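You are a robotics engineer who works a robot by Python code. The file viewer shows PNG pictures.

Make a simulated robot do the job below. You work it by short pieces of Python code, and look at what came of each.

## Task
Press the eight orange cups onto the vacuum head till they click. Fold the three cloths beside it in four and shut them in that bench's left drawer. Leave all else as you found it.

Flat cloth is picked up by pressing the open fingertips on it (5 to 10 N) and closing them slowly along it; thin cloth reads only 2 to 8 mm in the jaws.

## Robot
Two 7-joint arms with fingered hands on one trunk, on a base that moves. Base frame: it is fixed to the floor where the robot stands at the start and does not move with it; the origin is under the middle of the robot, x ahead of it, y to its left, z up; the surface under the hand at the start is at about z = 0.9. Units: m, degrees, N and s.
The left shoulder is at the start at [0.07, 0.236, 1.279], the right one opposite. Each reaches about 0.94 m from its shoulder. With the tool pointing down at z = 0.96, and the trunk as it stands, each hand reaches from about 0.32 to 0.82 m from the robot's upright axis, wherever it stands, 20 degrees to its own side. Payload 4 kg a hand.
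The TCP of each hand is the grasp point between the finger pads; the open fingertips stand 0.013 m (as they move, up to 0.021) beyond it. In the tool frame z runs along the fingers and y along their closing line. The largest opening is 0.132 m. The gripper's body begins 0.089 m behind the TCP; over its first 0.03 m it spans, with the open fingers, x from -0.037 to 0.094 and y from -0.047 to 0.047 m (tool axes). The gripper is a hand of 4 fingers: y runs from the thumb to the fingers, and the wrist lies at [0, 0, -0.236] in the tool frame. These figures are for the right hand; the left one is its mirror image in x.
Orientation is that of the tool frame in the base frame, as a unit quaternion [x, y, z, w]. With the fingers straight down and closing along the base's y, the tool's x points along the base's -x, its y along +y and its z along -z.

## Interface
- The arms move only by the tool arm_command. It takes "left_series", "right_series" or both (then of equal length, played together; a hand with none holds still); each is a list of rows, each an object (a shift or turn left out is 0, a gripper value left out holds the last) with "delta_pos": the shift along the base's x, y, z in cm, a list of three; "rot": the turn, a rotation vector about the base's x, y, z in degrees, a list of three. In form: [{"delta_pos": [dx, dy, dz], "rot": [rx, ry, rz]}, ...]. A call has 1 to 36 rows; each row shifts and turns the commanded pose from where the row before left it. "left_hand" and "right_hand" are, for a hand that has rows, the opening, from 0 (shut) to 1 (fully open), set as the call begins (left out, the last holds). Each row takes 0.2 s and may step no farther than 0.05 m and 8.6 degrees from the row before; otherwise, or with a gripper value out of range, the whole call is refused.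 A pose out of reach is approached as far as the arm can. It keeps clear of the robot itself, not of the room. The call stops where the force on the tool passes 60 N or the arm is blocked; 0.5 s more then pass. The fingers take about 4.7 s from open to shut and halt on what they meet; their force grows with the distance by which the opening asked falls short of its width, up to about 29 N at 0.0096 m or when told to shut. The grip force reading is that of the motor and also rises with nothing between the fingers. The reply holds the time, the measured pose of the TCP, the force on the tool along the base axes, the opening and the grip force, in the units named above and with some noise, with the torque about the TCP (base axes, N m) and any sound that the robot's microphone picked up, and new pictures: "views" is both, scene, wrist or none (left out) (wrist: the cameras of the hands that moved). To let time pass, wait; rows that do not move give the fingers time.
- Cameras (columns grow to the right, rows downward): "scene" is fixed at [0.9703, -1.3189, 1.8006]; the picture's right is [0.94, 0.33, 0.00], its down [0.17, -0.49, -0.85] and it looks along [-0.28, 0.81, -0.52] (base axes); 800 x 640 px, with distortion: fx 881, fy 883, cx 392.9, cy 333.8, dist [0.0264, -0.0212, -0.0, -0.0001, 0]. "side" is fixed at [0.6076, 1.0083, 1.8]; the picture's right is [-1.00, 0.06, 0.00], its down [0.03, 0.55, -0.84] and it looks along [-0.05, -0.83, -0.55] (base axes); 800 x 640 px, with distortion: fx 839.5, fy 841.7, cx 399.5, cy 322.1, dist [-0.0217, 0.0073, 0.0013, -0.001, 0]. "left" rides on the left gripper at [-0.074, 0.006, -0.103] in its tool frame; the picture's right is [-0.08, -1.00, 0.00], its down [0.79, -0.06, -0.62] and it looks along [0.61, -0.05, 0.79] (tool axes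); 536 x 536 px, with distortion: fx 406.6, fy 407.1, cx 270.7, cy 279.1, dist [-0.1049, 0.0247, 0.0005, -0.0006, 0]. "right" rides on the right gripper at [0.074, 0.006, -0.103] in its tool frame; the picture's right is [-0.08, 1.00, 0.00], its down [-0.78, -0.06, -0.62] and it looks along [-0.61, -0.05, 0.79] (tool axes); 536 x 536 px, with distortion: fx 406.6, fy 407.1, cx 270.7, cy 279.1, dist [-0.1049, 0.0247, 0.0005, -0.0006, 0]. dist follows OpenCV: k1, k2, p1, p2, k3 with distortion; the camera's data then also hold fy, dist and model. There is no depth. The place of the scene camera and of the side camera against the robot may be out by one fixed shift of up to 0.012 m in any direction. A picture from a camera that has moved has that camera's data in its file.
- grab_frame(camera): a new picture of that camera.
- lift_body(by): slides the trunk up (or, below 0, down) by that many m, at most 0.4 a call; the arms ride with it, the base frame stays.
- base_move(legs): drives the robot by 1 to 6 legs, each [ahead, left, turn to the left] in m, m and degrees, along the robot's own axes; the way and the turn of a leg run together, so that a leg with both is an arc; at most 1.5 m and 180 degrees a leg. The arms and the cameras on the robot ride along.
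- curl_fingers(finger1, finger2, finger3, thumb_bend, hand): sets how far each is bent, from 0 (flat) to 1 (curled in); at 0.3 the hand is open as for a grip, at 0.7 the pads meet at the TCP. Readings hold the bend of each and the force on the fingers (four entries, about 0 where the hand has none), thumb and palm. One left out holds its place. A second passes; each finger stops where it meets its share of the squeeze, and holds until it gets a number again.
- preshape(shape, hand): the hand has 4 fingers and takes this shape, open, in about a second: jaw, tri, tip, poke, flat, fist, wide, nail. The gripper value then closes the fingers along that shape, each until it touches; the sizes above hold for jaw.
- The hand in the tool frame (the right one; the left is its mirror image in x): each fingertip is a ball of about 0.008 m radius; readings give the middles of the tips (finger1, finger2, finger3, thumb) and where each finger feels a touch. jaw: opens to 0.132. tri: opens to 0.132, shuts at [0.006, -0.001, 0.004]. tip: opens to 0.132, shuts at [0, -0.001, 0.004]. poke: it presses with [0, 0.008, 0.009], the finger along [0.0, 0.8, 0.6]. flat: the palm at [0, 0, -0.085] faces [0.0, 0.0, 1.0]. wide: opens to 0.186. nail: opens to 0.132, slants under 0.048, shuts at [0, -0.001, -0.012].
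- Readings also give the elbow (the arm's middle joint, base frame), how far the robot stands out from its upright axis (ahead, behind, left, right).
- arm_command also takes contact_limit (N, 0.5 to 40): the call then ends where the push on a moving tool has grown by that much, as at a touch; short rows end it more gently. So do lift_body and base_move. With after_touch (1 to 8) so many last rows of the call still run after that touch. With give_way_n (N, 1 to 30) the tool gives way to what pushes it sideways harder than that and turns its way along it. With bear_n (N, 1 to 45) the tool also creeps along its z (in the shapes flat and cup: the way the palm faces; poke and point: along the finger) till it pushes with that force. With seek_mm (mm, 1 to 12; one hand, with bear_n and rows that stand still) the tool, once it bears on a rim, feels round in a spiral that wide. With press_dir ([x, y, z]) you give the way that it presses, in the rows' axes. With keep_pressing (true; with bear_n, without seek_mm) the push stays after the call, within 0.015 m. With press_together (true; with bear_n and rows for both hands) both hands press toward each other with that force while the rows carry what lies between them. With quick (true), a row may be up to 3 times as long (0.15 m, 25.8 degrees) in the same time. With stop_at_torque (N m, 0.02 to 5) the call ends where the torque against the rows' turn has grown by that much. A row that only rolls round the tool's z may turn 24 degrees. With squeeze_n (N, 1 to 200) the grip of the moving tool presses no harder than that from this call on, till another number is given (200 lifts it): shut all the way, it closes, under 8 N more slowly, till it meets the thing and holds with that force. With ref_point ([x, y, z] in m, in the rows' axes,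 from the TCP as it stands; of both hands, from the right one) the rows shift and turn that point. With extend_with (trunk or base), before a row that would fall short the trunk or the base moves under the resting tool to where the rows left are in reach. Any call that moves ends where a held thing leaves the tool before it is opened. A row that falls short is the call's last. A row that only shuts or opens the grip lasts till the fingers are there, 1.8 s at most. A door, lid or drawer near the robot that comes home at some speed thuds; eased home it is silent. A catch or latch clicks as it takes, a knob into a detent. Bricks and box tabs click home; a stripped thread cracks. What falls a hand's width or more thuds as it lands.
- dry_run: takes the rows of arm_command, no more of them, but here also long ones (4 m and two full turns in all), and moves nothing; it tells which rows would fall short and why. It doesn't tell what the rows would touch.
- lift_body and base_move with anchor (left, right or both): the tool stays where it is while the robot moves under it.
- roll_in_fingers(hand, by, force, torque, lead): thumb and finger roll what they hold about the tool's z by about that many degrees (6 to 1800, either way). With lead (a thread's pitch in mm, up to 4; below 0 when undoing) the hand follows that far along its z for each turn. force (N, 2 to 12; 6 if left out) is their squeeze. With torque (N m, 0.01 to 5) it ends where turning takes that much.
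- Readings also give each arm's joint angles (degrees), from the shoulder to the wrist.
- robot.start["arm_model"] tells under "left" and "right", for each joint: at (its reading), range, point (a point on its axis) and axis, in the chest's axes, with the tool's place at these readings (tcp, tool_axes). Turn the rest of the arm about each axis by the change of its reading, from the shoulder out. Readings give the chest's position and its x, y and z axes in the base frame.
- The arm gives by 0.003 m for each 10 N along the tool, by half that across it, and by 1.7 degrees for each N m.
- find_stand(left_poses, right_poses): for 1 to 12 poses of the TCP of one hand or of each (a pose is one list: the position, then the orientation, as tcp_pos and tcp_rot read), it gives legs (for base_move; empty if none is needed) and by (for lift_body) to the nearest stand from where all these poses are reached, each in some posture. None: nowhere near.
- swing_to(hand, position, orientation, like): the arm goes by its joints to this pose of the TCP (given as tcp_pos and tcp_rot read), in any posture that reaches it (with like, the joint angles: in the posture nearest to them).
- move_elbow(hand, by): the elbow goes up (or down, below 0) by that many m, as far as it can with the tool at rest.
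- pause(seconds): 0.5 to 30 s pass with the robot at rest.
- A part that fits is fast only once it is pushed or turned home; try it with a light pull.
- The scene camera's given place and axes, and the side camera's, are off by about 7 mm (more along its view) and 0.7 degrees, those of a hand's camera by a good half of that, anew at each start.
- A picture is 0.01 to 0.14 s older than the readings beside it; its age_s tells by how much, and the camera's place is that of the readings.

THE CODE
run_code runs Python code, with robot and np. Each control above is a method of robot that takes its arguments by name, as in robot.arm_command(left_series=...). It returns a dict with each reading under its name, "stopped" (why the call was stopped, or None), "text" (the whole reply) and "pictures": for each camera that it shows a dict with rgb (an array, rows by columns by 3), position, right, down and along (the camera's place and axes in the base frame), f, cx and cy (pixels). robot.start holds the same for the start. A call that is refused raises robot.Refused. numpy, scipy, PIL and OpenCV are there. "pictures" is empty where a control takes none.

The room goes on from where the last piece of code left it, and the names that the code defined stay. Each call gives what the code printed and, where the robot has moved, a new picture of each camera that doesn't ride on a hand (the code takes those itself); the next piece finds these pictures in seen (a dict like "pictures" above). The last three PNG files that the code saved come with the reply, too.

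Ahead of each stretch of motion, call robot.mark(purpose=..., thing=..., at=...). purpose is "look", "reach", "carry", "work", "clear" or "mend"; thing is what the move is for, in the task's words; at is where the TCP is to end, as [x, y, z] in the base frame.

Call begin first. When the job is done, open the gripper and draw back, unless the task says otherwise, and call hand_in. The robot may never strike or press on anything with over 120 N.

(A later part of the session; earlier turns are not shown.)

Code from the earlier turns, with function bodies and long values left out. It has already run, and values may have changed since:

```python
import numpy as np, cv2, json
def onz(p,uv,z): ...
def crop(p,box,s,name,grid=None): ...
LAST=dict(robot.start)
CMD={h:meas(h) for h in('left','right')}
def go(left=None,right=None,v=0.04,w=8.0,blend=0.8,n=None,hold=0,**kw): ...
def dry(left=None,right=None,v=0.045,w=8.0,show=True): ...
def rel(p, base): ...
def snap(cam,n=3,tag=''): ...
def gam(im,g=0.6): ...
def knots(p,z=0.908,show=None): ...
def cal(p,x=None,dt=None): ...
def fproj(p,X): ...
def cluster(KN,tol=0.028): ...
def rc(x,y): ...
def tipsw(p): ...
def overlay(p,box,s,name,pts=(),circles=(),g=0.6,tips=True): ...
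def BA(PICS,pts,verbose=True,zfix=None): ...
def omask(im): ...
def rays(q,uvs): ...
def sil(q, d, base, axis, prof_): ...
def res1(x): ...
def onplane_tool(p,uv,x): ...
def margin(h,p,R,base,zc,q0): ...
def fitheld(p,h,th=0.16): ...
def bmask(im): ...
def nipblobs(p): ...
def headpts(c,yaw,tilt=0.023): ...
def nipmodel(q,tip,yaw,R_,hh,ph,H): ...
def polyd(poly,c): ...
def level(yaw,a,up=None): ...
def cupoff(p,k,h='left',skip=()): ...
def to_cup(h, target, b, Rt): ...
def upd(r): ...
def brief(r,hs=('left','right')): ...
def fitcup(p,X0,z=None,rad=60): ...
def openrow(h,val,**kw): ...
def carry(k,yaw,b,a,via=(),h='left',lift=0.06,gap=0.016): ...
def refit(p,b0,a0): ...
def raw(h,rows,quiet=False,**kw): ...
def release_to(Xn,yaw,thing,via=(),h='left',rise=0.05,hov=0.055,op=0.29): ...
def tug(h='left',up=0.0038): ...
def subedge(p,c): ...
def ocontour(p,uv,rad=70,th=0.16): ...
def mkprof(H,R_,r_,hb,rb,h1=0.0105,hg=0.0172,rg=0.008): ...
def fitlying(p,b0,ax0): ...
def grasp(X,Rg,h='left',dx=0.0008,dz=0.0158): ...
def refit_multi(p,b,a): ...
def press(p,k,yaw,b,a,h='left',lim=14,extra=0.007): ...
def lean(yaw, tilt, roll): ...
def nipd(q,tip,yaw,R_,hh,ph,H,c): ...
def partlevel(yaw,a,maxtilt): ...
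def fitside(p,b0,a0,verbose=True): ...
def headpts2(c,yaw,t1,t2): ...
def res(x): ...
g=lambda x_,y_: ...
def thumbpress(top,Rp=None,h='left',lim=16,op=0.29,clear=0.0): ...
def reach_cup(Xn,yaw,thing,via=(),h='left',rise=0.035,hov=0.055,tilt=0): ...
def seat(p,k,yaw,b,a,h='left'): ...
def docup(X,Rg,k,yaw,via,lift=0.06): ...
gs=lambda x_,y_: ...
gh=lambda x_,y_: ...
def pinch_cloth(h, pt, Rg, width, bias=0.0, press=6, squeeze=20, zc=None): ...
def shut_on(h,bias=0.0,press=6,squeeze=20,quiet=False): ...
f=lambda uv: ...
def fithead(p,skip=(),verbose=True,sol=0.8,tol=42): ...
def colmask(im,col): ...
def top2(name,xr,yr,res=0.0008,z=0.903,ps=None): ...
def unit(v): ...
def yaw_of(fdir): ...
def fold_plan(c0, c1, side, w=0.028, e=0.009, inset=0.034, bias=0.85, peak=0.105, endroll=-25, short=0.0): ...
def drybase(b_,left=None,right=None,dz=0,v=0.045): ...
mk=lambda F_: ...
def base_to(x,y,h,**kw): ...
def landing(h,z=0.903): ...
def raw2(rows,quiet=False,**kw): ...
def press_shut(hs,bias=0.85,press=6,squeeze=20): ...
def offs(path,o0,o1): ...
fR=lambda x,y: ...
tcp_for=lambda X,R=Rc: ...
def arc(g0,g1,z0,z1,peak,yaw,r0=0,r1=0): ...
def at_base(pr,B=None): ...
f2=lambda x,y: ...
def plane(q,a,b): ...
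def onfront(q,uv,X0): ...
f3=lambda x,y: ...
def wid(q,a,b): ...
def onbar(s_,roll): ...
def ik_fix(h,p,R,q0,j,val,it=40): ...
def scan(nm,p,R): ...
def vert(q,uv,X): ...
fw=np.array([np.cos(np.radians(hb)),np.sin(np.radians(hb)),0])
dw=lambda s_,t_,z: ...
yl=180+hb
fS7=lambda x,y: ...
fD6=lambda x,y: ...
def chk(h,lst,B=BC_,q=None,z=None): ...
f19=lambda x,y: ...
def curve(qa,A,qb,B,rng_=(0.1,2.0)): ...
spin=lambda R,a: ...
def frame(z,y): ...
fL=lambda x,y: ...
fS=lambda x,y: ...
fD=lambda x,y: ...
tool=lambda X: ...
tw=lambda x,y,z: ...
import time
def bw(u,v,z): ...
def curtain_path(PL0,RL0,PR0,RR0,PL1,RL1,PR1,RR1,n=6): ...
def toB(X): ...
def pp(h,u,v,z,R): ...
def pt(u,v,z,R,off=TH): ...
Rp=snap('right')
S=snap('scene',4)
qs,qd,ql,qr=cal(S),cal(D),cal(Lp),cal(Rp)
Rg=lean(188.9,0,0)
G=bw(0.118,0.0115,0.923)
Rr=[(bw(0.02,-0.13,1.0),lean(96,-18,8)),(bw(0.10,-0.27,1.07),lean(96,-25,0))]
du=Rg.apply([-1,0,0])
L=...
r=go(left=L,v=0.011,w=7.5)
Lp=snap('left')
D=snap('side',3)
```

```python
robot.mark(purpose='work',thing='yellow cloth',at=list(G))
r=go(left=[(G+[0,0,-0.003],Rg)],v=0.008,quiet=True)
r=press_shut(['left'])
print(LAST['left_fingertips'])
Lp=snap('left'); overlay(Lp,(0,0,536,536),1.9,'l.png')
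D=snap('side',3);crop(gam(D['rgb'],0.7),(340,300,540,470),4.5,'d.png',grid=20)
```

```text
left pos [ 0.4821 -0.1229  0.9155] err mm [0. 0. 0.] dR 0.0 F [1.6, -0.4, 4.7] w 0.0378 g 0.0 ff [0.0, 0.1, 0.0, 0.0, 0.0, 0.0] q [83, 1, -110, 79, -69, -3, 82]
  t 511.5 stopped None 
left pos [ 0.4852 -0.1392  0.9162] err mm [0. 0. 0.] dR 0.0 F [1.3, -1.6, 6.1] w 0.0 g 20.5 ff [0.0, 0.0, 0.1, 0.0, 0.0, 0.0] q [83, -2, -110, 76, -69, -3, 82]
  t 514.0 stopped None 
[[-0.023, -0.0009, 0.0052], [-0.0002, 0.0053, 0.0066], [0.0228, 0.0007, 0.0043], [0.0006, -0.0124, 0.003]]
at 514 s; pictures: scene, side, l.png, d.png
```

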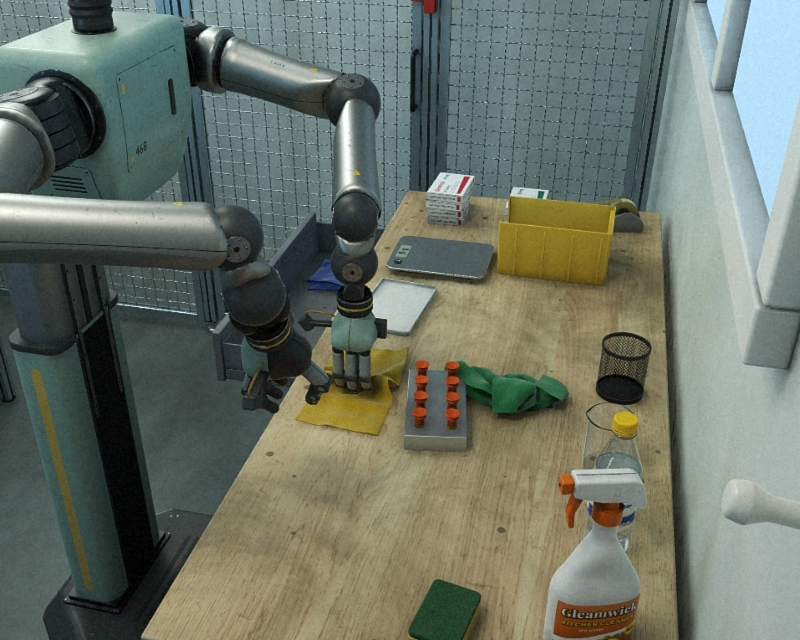

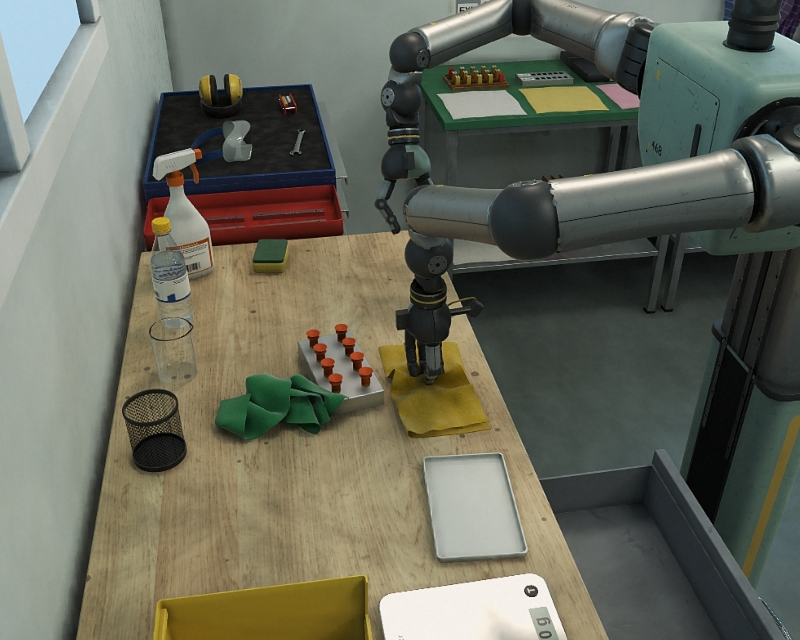

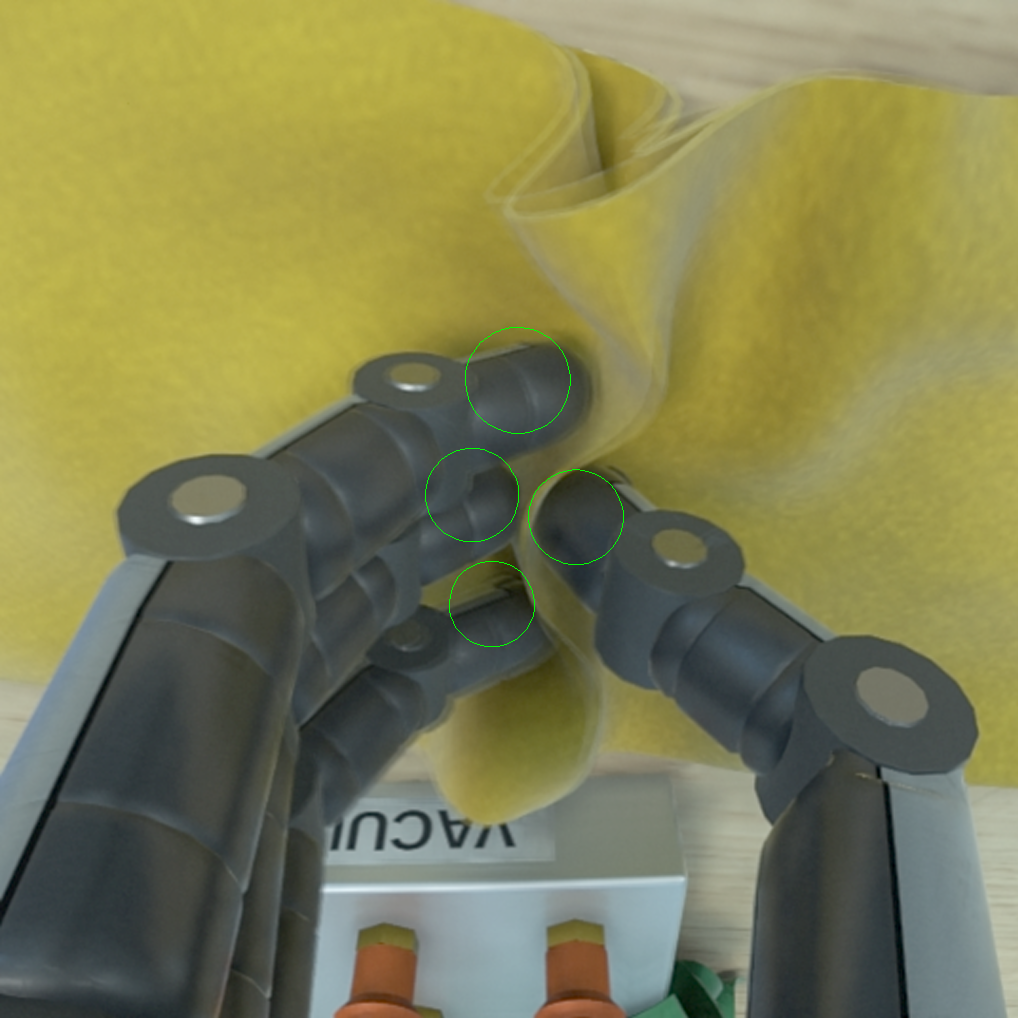

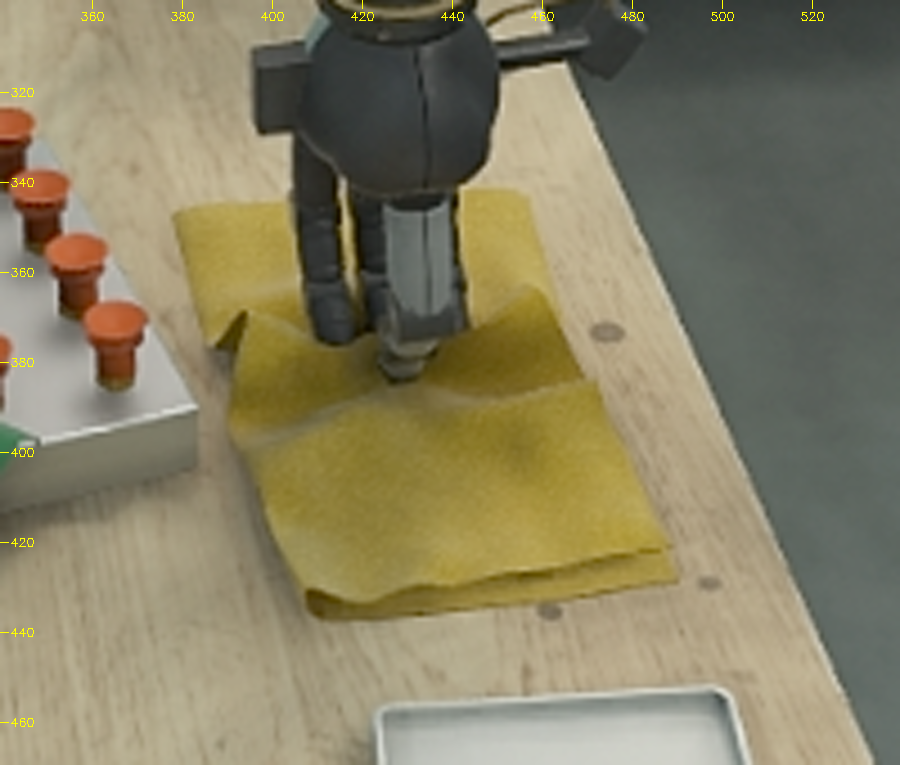

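```python
P1,R1=CMD['left']; tgt=P1+[0,0,0.165]-0.015*fw
robot.mark(purpose='work',thing='yellow cloth',at=list(tgt))
r=go(left=[(P1+[0,0,0.06]-0.005*fw,Rg),(tgt,Rg)],v=0.016)
time.sleep(1.0)
Lp=snap('left'); overlay(Lp,(0,0,536,536),1.9,'l.png')
D=snap('side',3);crop(gam(D['rgb'],0.7),(340,240,540,440),4.5,'d.png',grid=20)
Rp=snap('right'); S=snap('scene',3);crop(gam(S['rgb'],0.8),(260,240,440,440),4.5,'s.png',grid=20)
print(LAST['left_fingertips'])
```

```text
left pos [ 0.4703 -0.1391  1.0791] err mm [-0.  -1.6  2.1] dR 0.2 F [1.0, -0.4, 0.0] w 0.0 g 19.9 ff [0.1, 0.0, 0.1, 0.0, 0.0, 0.0] q [107, 1, -110, 94, -69, 16, 96]
  t 517.5 stopped None 
[[-0.0233, -0.0103, 0.0], [0.0002, 0.01, 0.0079], [0.0228, -0.007, 0.0004], [-0.0002, -0.005, 0.0007]]
at 519 s; pictures: scene, side, l.png, d.png, s.png
```

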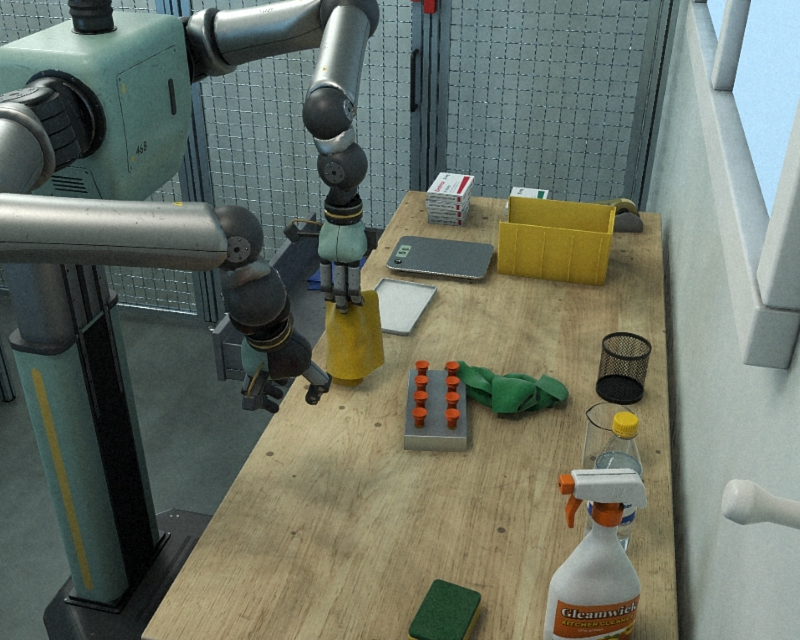

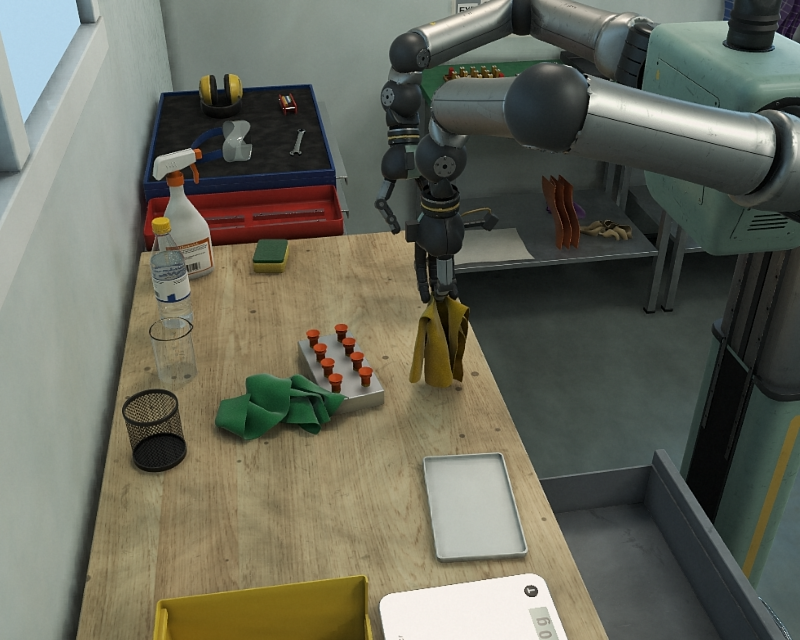

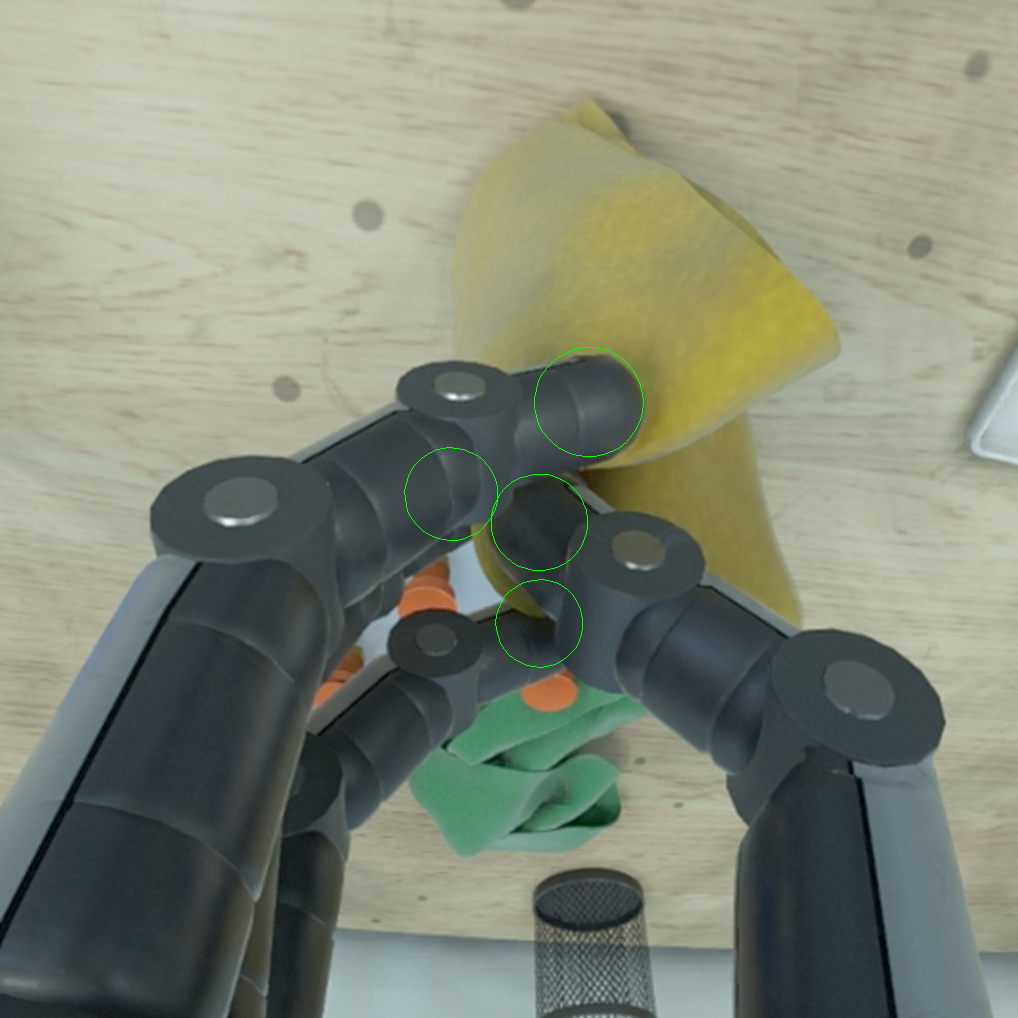

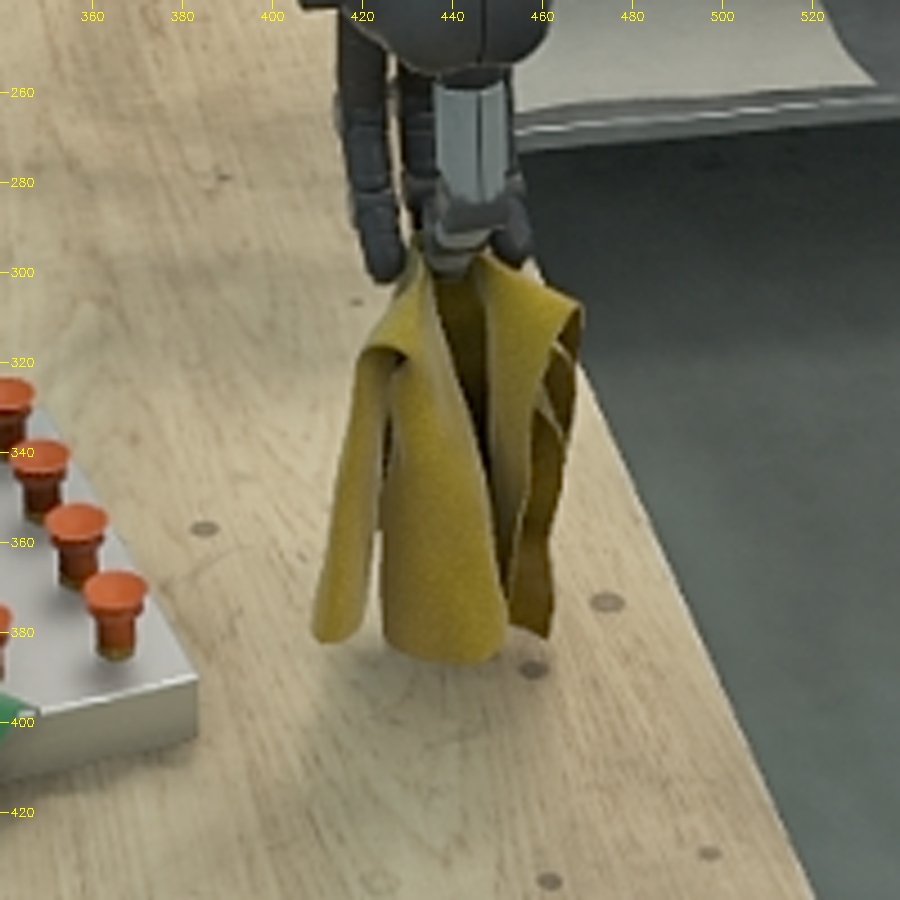

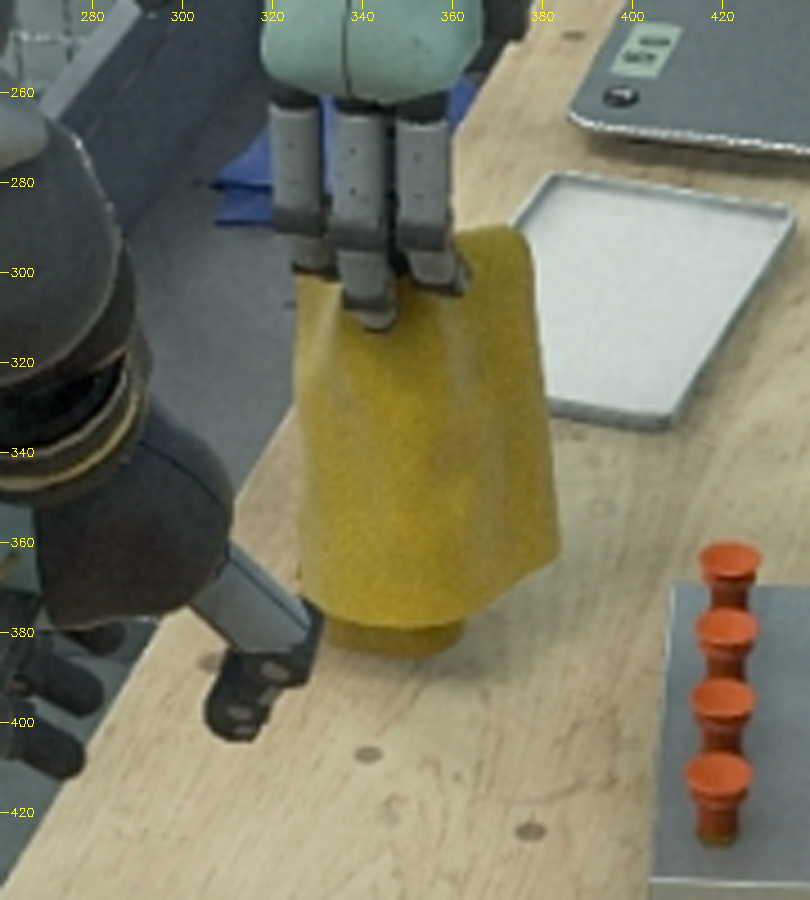

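```python
r=upd(robot.curl_fingers(hand='left',finger1=0.58,finger3=0.58))
time.sleep(1.0)
print(LAST['left_fingertips'])
Lp=snap('left'); overlay(Lp,(0,0,536,536),1.9,'l.png')
D=snap('side',3);crop(gam(D['rgb'],0.7),(340,240,540,440),4.5,'d.png',grid=20)
S=snap('scene',3);crop(gam(S['rgb'],0.8),(260,240,440,440),4.5,'s.png',grid=20)
```

```text
[[-0.0231, 0.01, 0.0038], [0.0002, 0.01, 0.0079], [0.0227, 0.0125, 0.0039], [-0.0002, -0.005, 0.0007]]
at 522 s; pictures: scene, side, l.png, d.png, s.png
```

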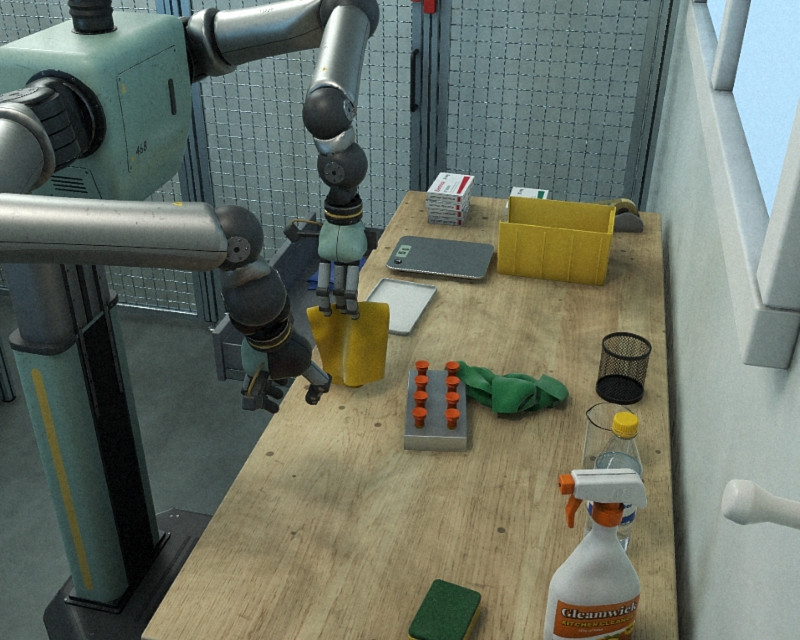

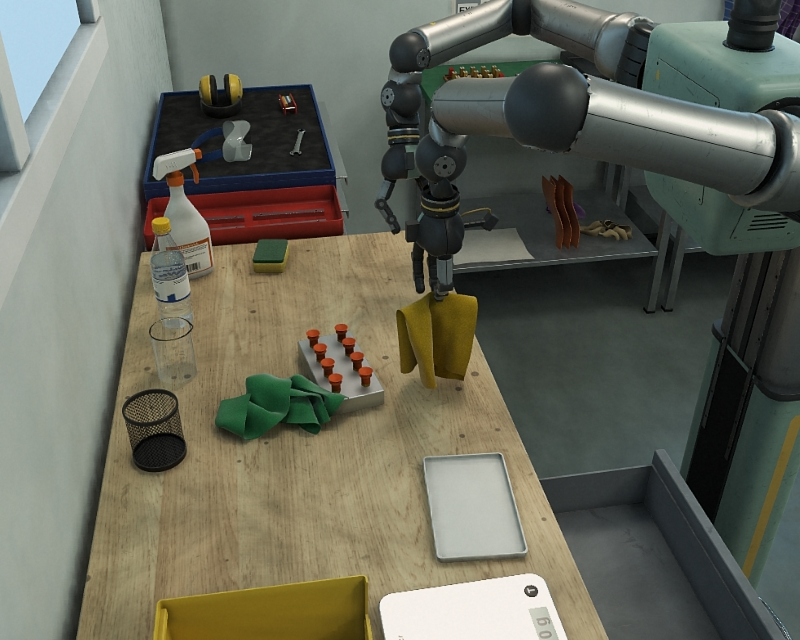

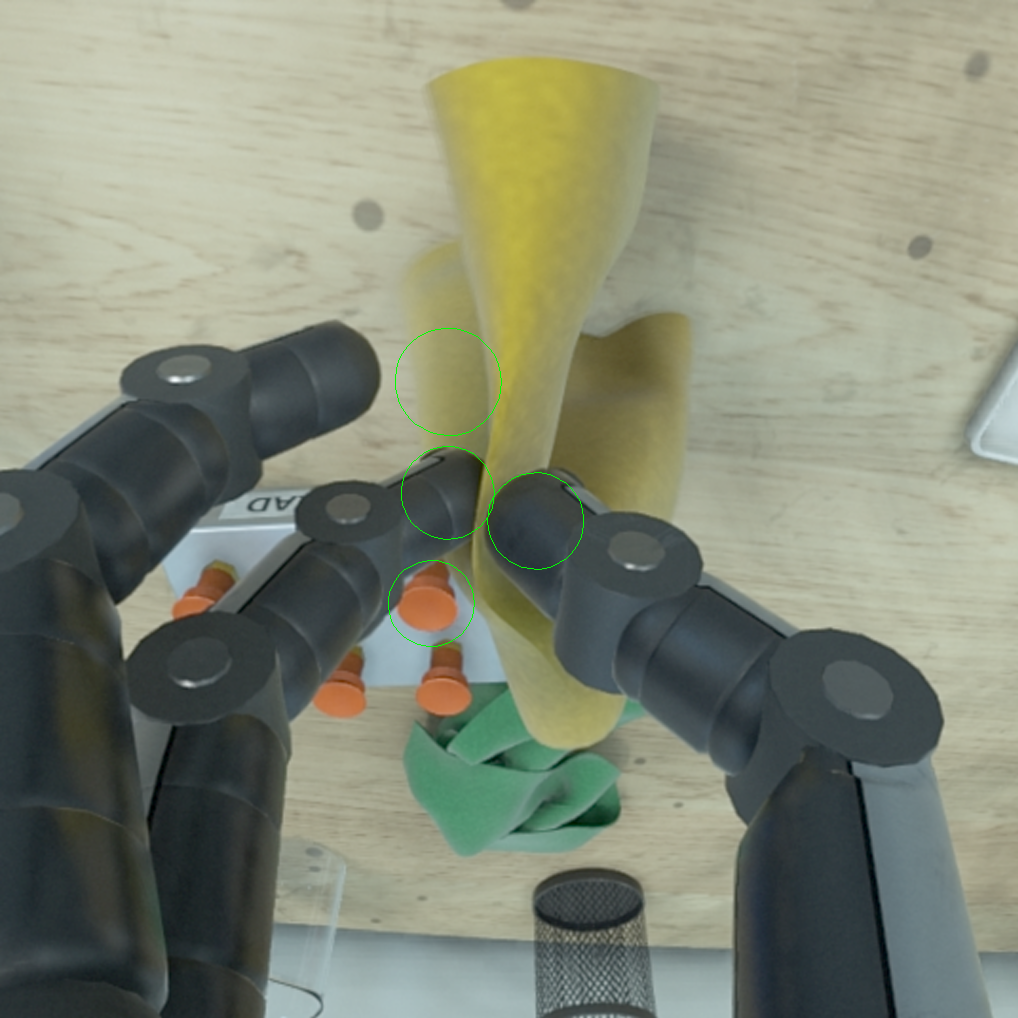

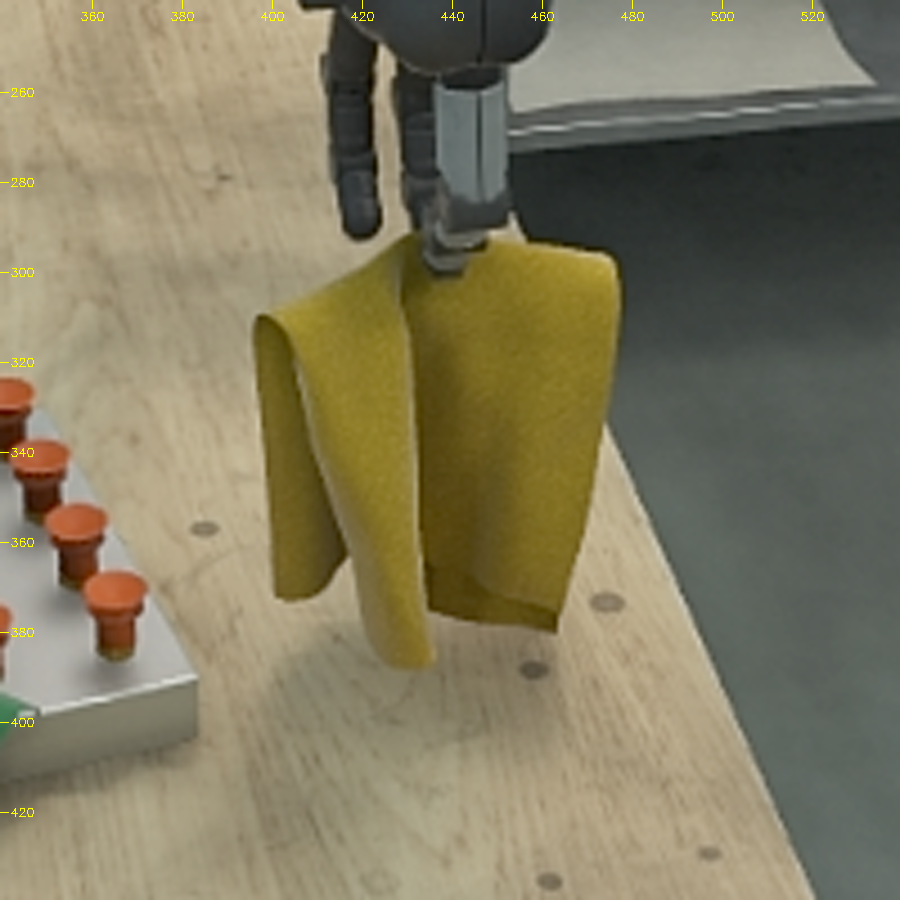

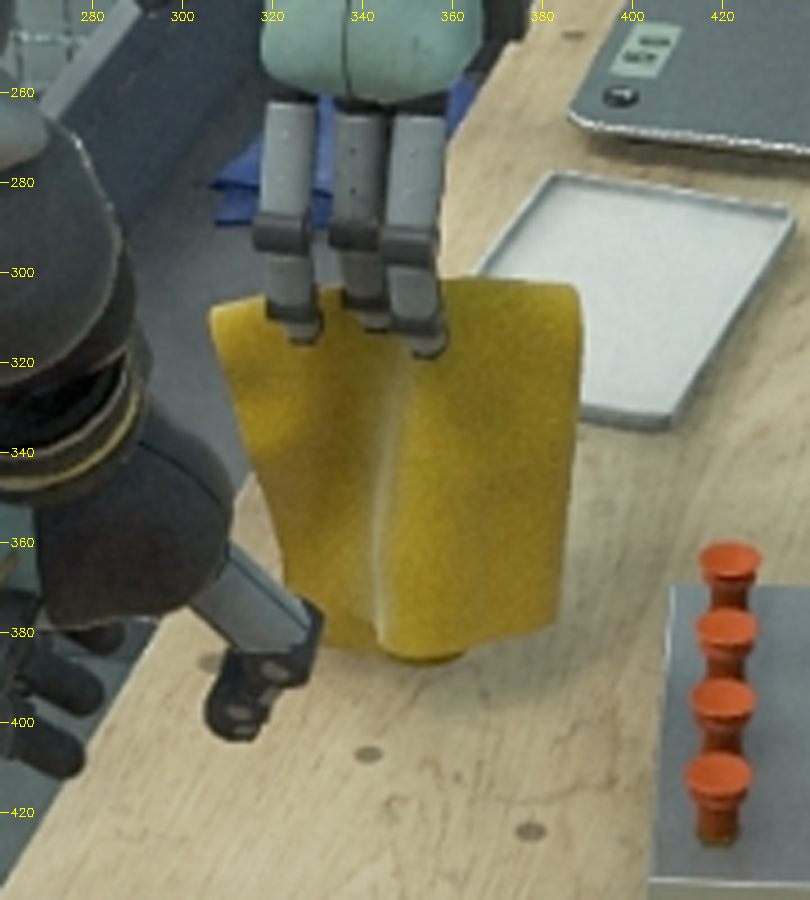

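```python
T_=0.115
A1=[(bw(0.03,0.02,1.075),lean(187,0,0)),(dw(-0.085,T_,1.04),lean(yl,0,3)),(dw(-0.075,T_,0.90),lean(yl,0,8))]
A2=[(dw(-0.02,T_,0.878),lean(yl,0,14)),(dw(0.03,T_,0.865),lean(yl,0,22)),(dw(0.08,T_,0.83),lean(yl,0,26)),(dw(0.125,T_,0.802),lean(yl,0,26)),(dw(0.19,T_,0.788),lean(yl,0,24))]
A3=[(dw(0.35,T_,0.782),lean(yl,0,20))]
r=dry(left=A1+A2+A3)
print(chk('left',[(str(i),p,R) for i,(p,R) in enumerate(A1+A2+A3)],(-0.0078,-0.1287,5.8)))
```

```text
DRY: every row is in reach
left fingertips at the last pose, as now bent (base frame): [[0.179, 0.351, 0.785], [0.2, 0.371, 0.776], [0.225, 0.356, 0.785], [0.199, 0.387, 0.777]]
left 0 24 [114, 2, -115, 111, -60, 14, 109]
left 1 1 [110, 9, -116, 143, -58, -7, 128]
left 2 14 [77, 23, -119, 130, -61, -33, 100]
left 3 13 [61, 47, -109, 131, -54, -37, 69]
left 4 15 [47, 66, -98, 129, -40, -27, 41]
left 5 24 [35, 72, -91, 120, -32, -15, 26]
left 6 31 [29, 74, -86, 113, -30, -9, 19]
left 7 37 [24, 77, -82, 107, -30, -2, 14]
left 8 52 [22, 83, -79, 89, -32, 14, 3]
None
at 522 s; pictures: scene, side
```

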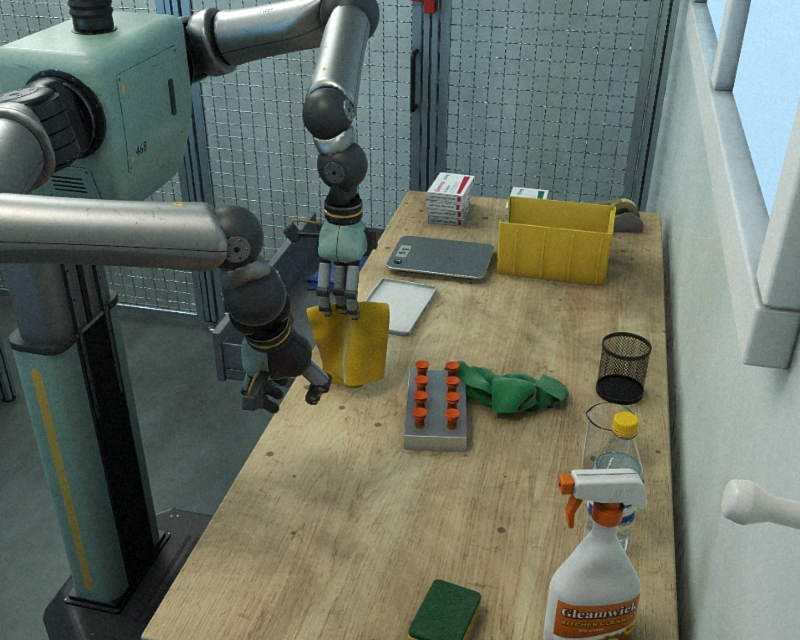

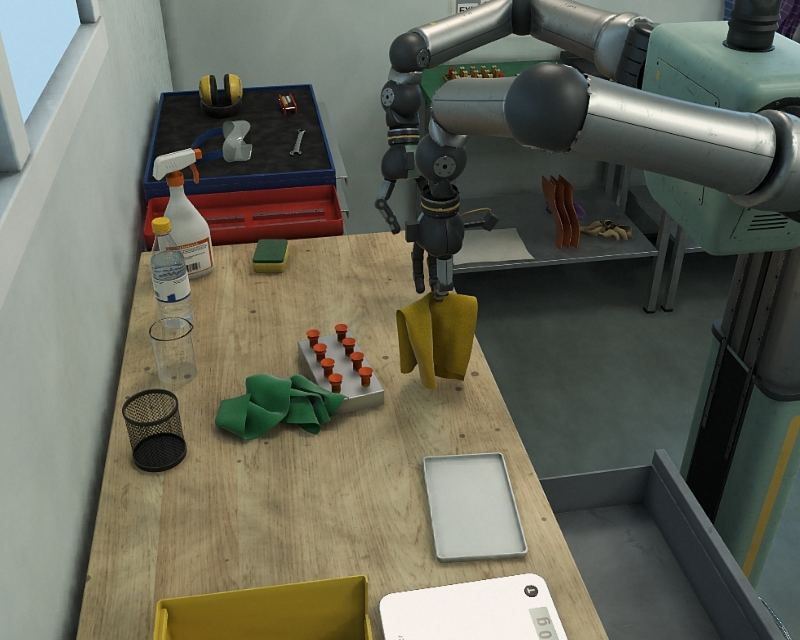

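```python
A1=[(bw(0.03,0.02,1.072),lean(187,0,0)),(dw(-0.09,0.145,1.035),lean(yl,0,3)),(dw(-0.08,T_,0.905),lean(yl,0,8))]
robot.mark(purpose='carry',thing='yellow cloth',at=list(A3[0][0]))
r=dry(left=A1+A2[:3],show=False); assert 'every row' in r['text'], r['text']
r=go(left=A1+A2[:3],v=0.022,w=5)
time.sleep(0.6)
Lp=snap('left'); overlay(Lp,(0,0,536,536),1.9,'l.png')
D=snap('side',3);crop(gam(D['rgb'],0.6),(520,400,720,600),4.5,'d.png',grid=20)
S=snap('scene',3);crop(gam(S['rgb'],0.7),(190,250,370,430),4.5,'s.png',grid=20)
```

```text
left pos [0.2265 0.1145 0.8285] err mm [ 0.7 -1.7  1.5] dR 0.3 F [0.6, -1.3, 0.4] w 0.0261 g 0.1 ff [0.0, 0.0, 0.0, 0.0, 0.1, 0.0] q [61, 70, -123, 121, -22, -14, 30]
  t 527.7 stopped None
at 528 s; pictures: scene, side, l.png, d.png, s.png
```

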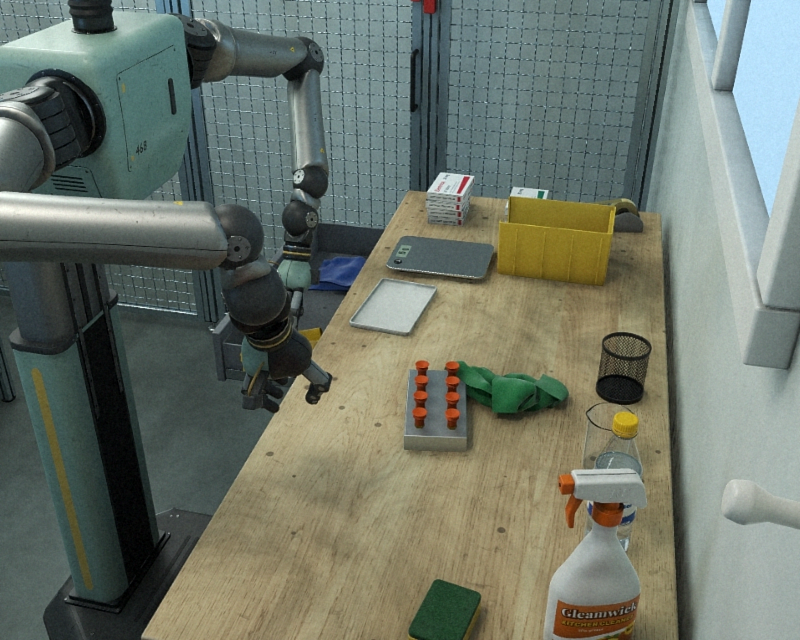

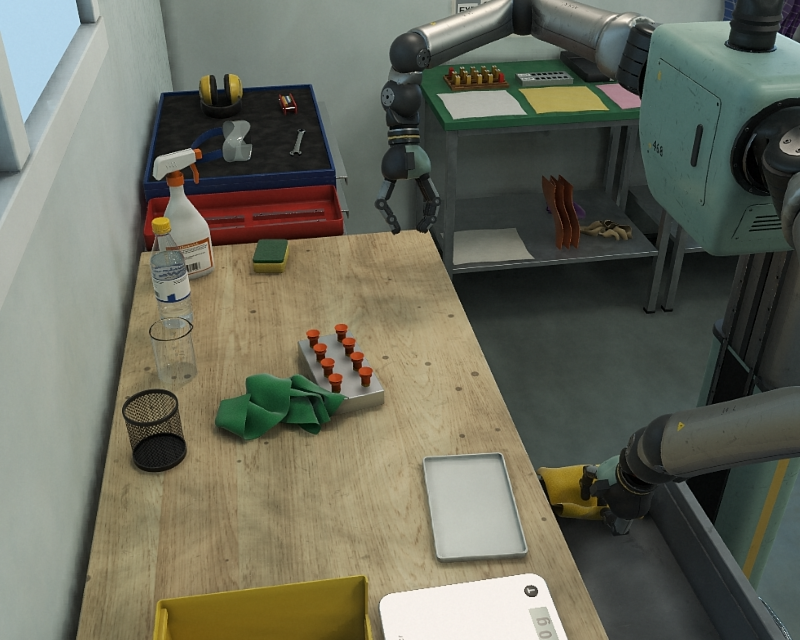

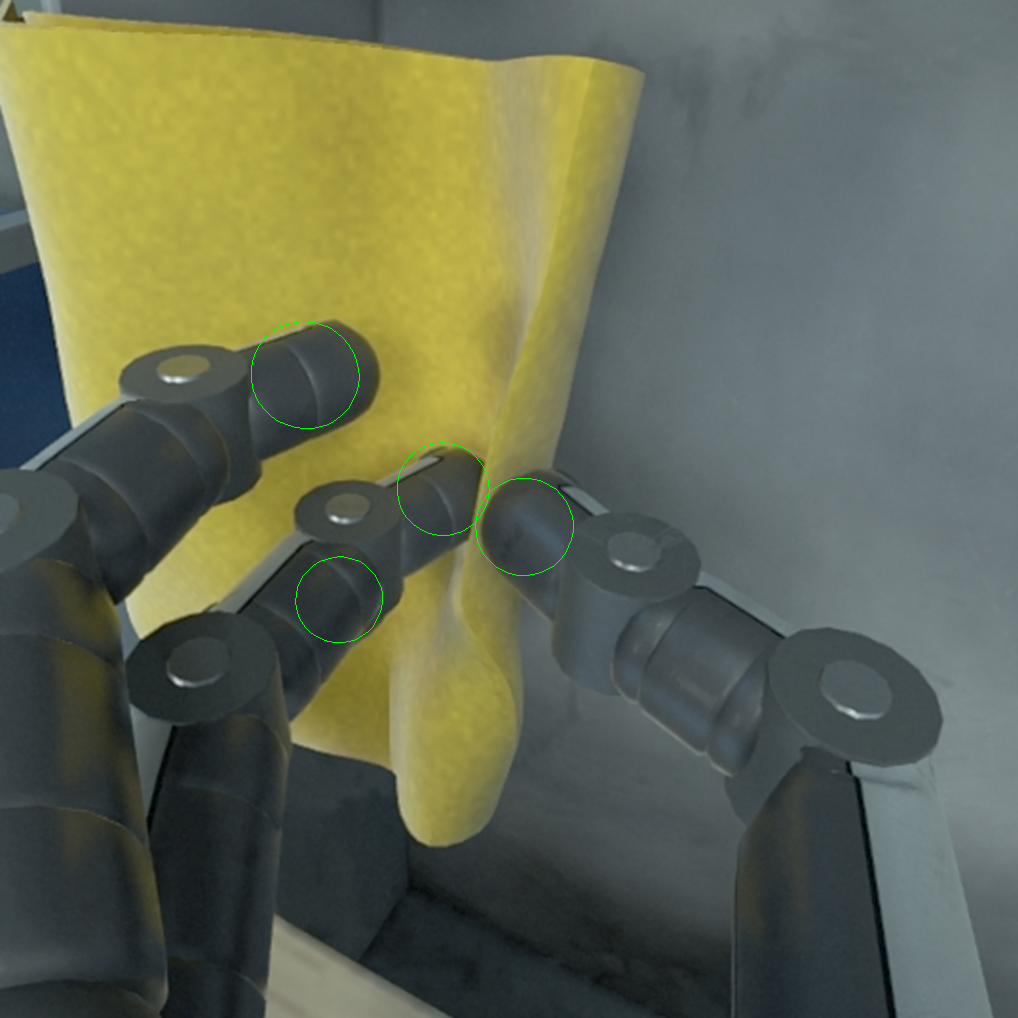

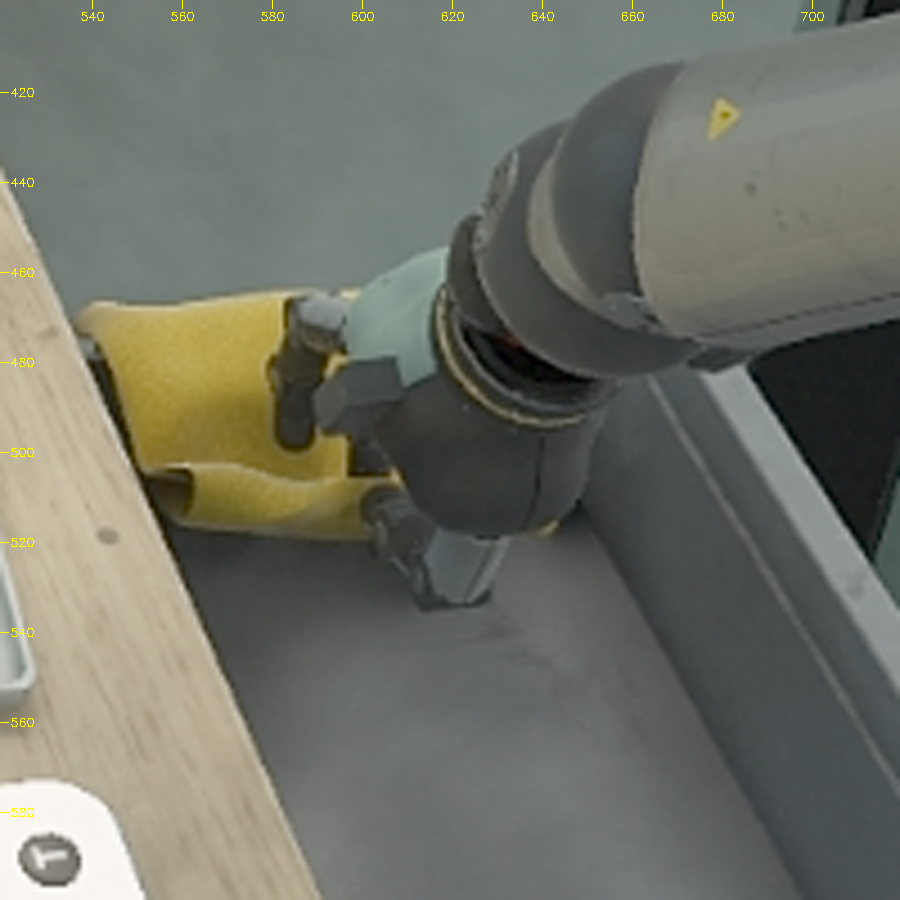

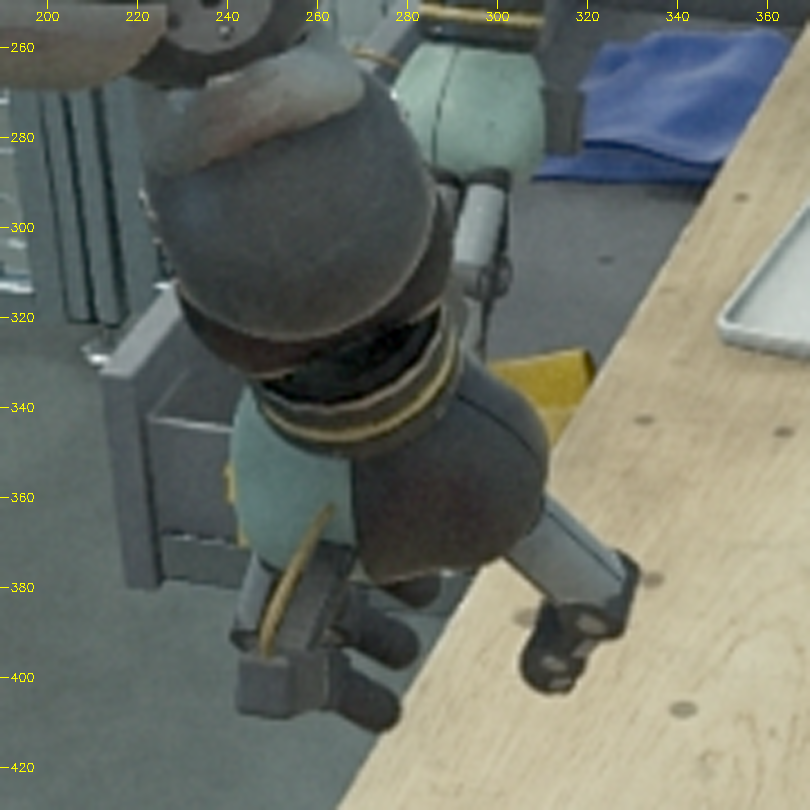

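```python
A4=[(dw(0.118,T_,0.803),lean(yl,0,27)),(dw(0.16,T_,0.787),lean(yl,0,27)),(dw(0.22,T_,0.782),lean(yl,0,26)),(dw(0.345,T_,0.778),lean(yl,0,24))]
r=dry(left=A4,show=False); assert 'every row' in r['text'], r['text']
r=go(left=A4,v=0.016,w=5)
time.sleep(0.6)
Lp=snap('left'); overlay(Lp,(0,0,536,536),1.9,'l.png',g=0.5)
D=snap('side',3);crop(gam(D['rgb'],0.6),(540,460,780,640),4,'d.png',grid=20)
Rp=snap('right'); overlay(Rp,(0,0,536,536),1.9,'r.png')
```

```text
left pos [0.1988 0.3777 0.7753] err mm [ 1.1 -1.3  2.7] dR 0.2 F [0.2, -0.9, 0.1] w 0.0258 g 0.2 ff [0.0, 0.0, 0.1, 0.1, 0.0, 0.0] q [55, 80, -121, 87, -22, 21, 7]
  t 533.2 stopped None
at 533 s; pictures: scene, side, l.png, d.png, r.png
```

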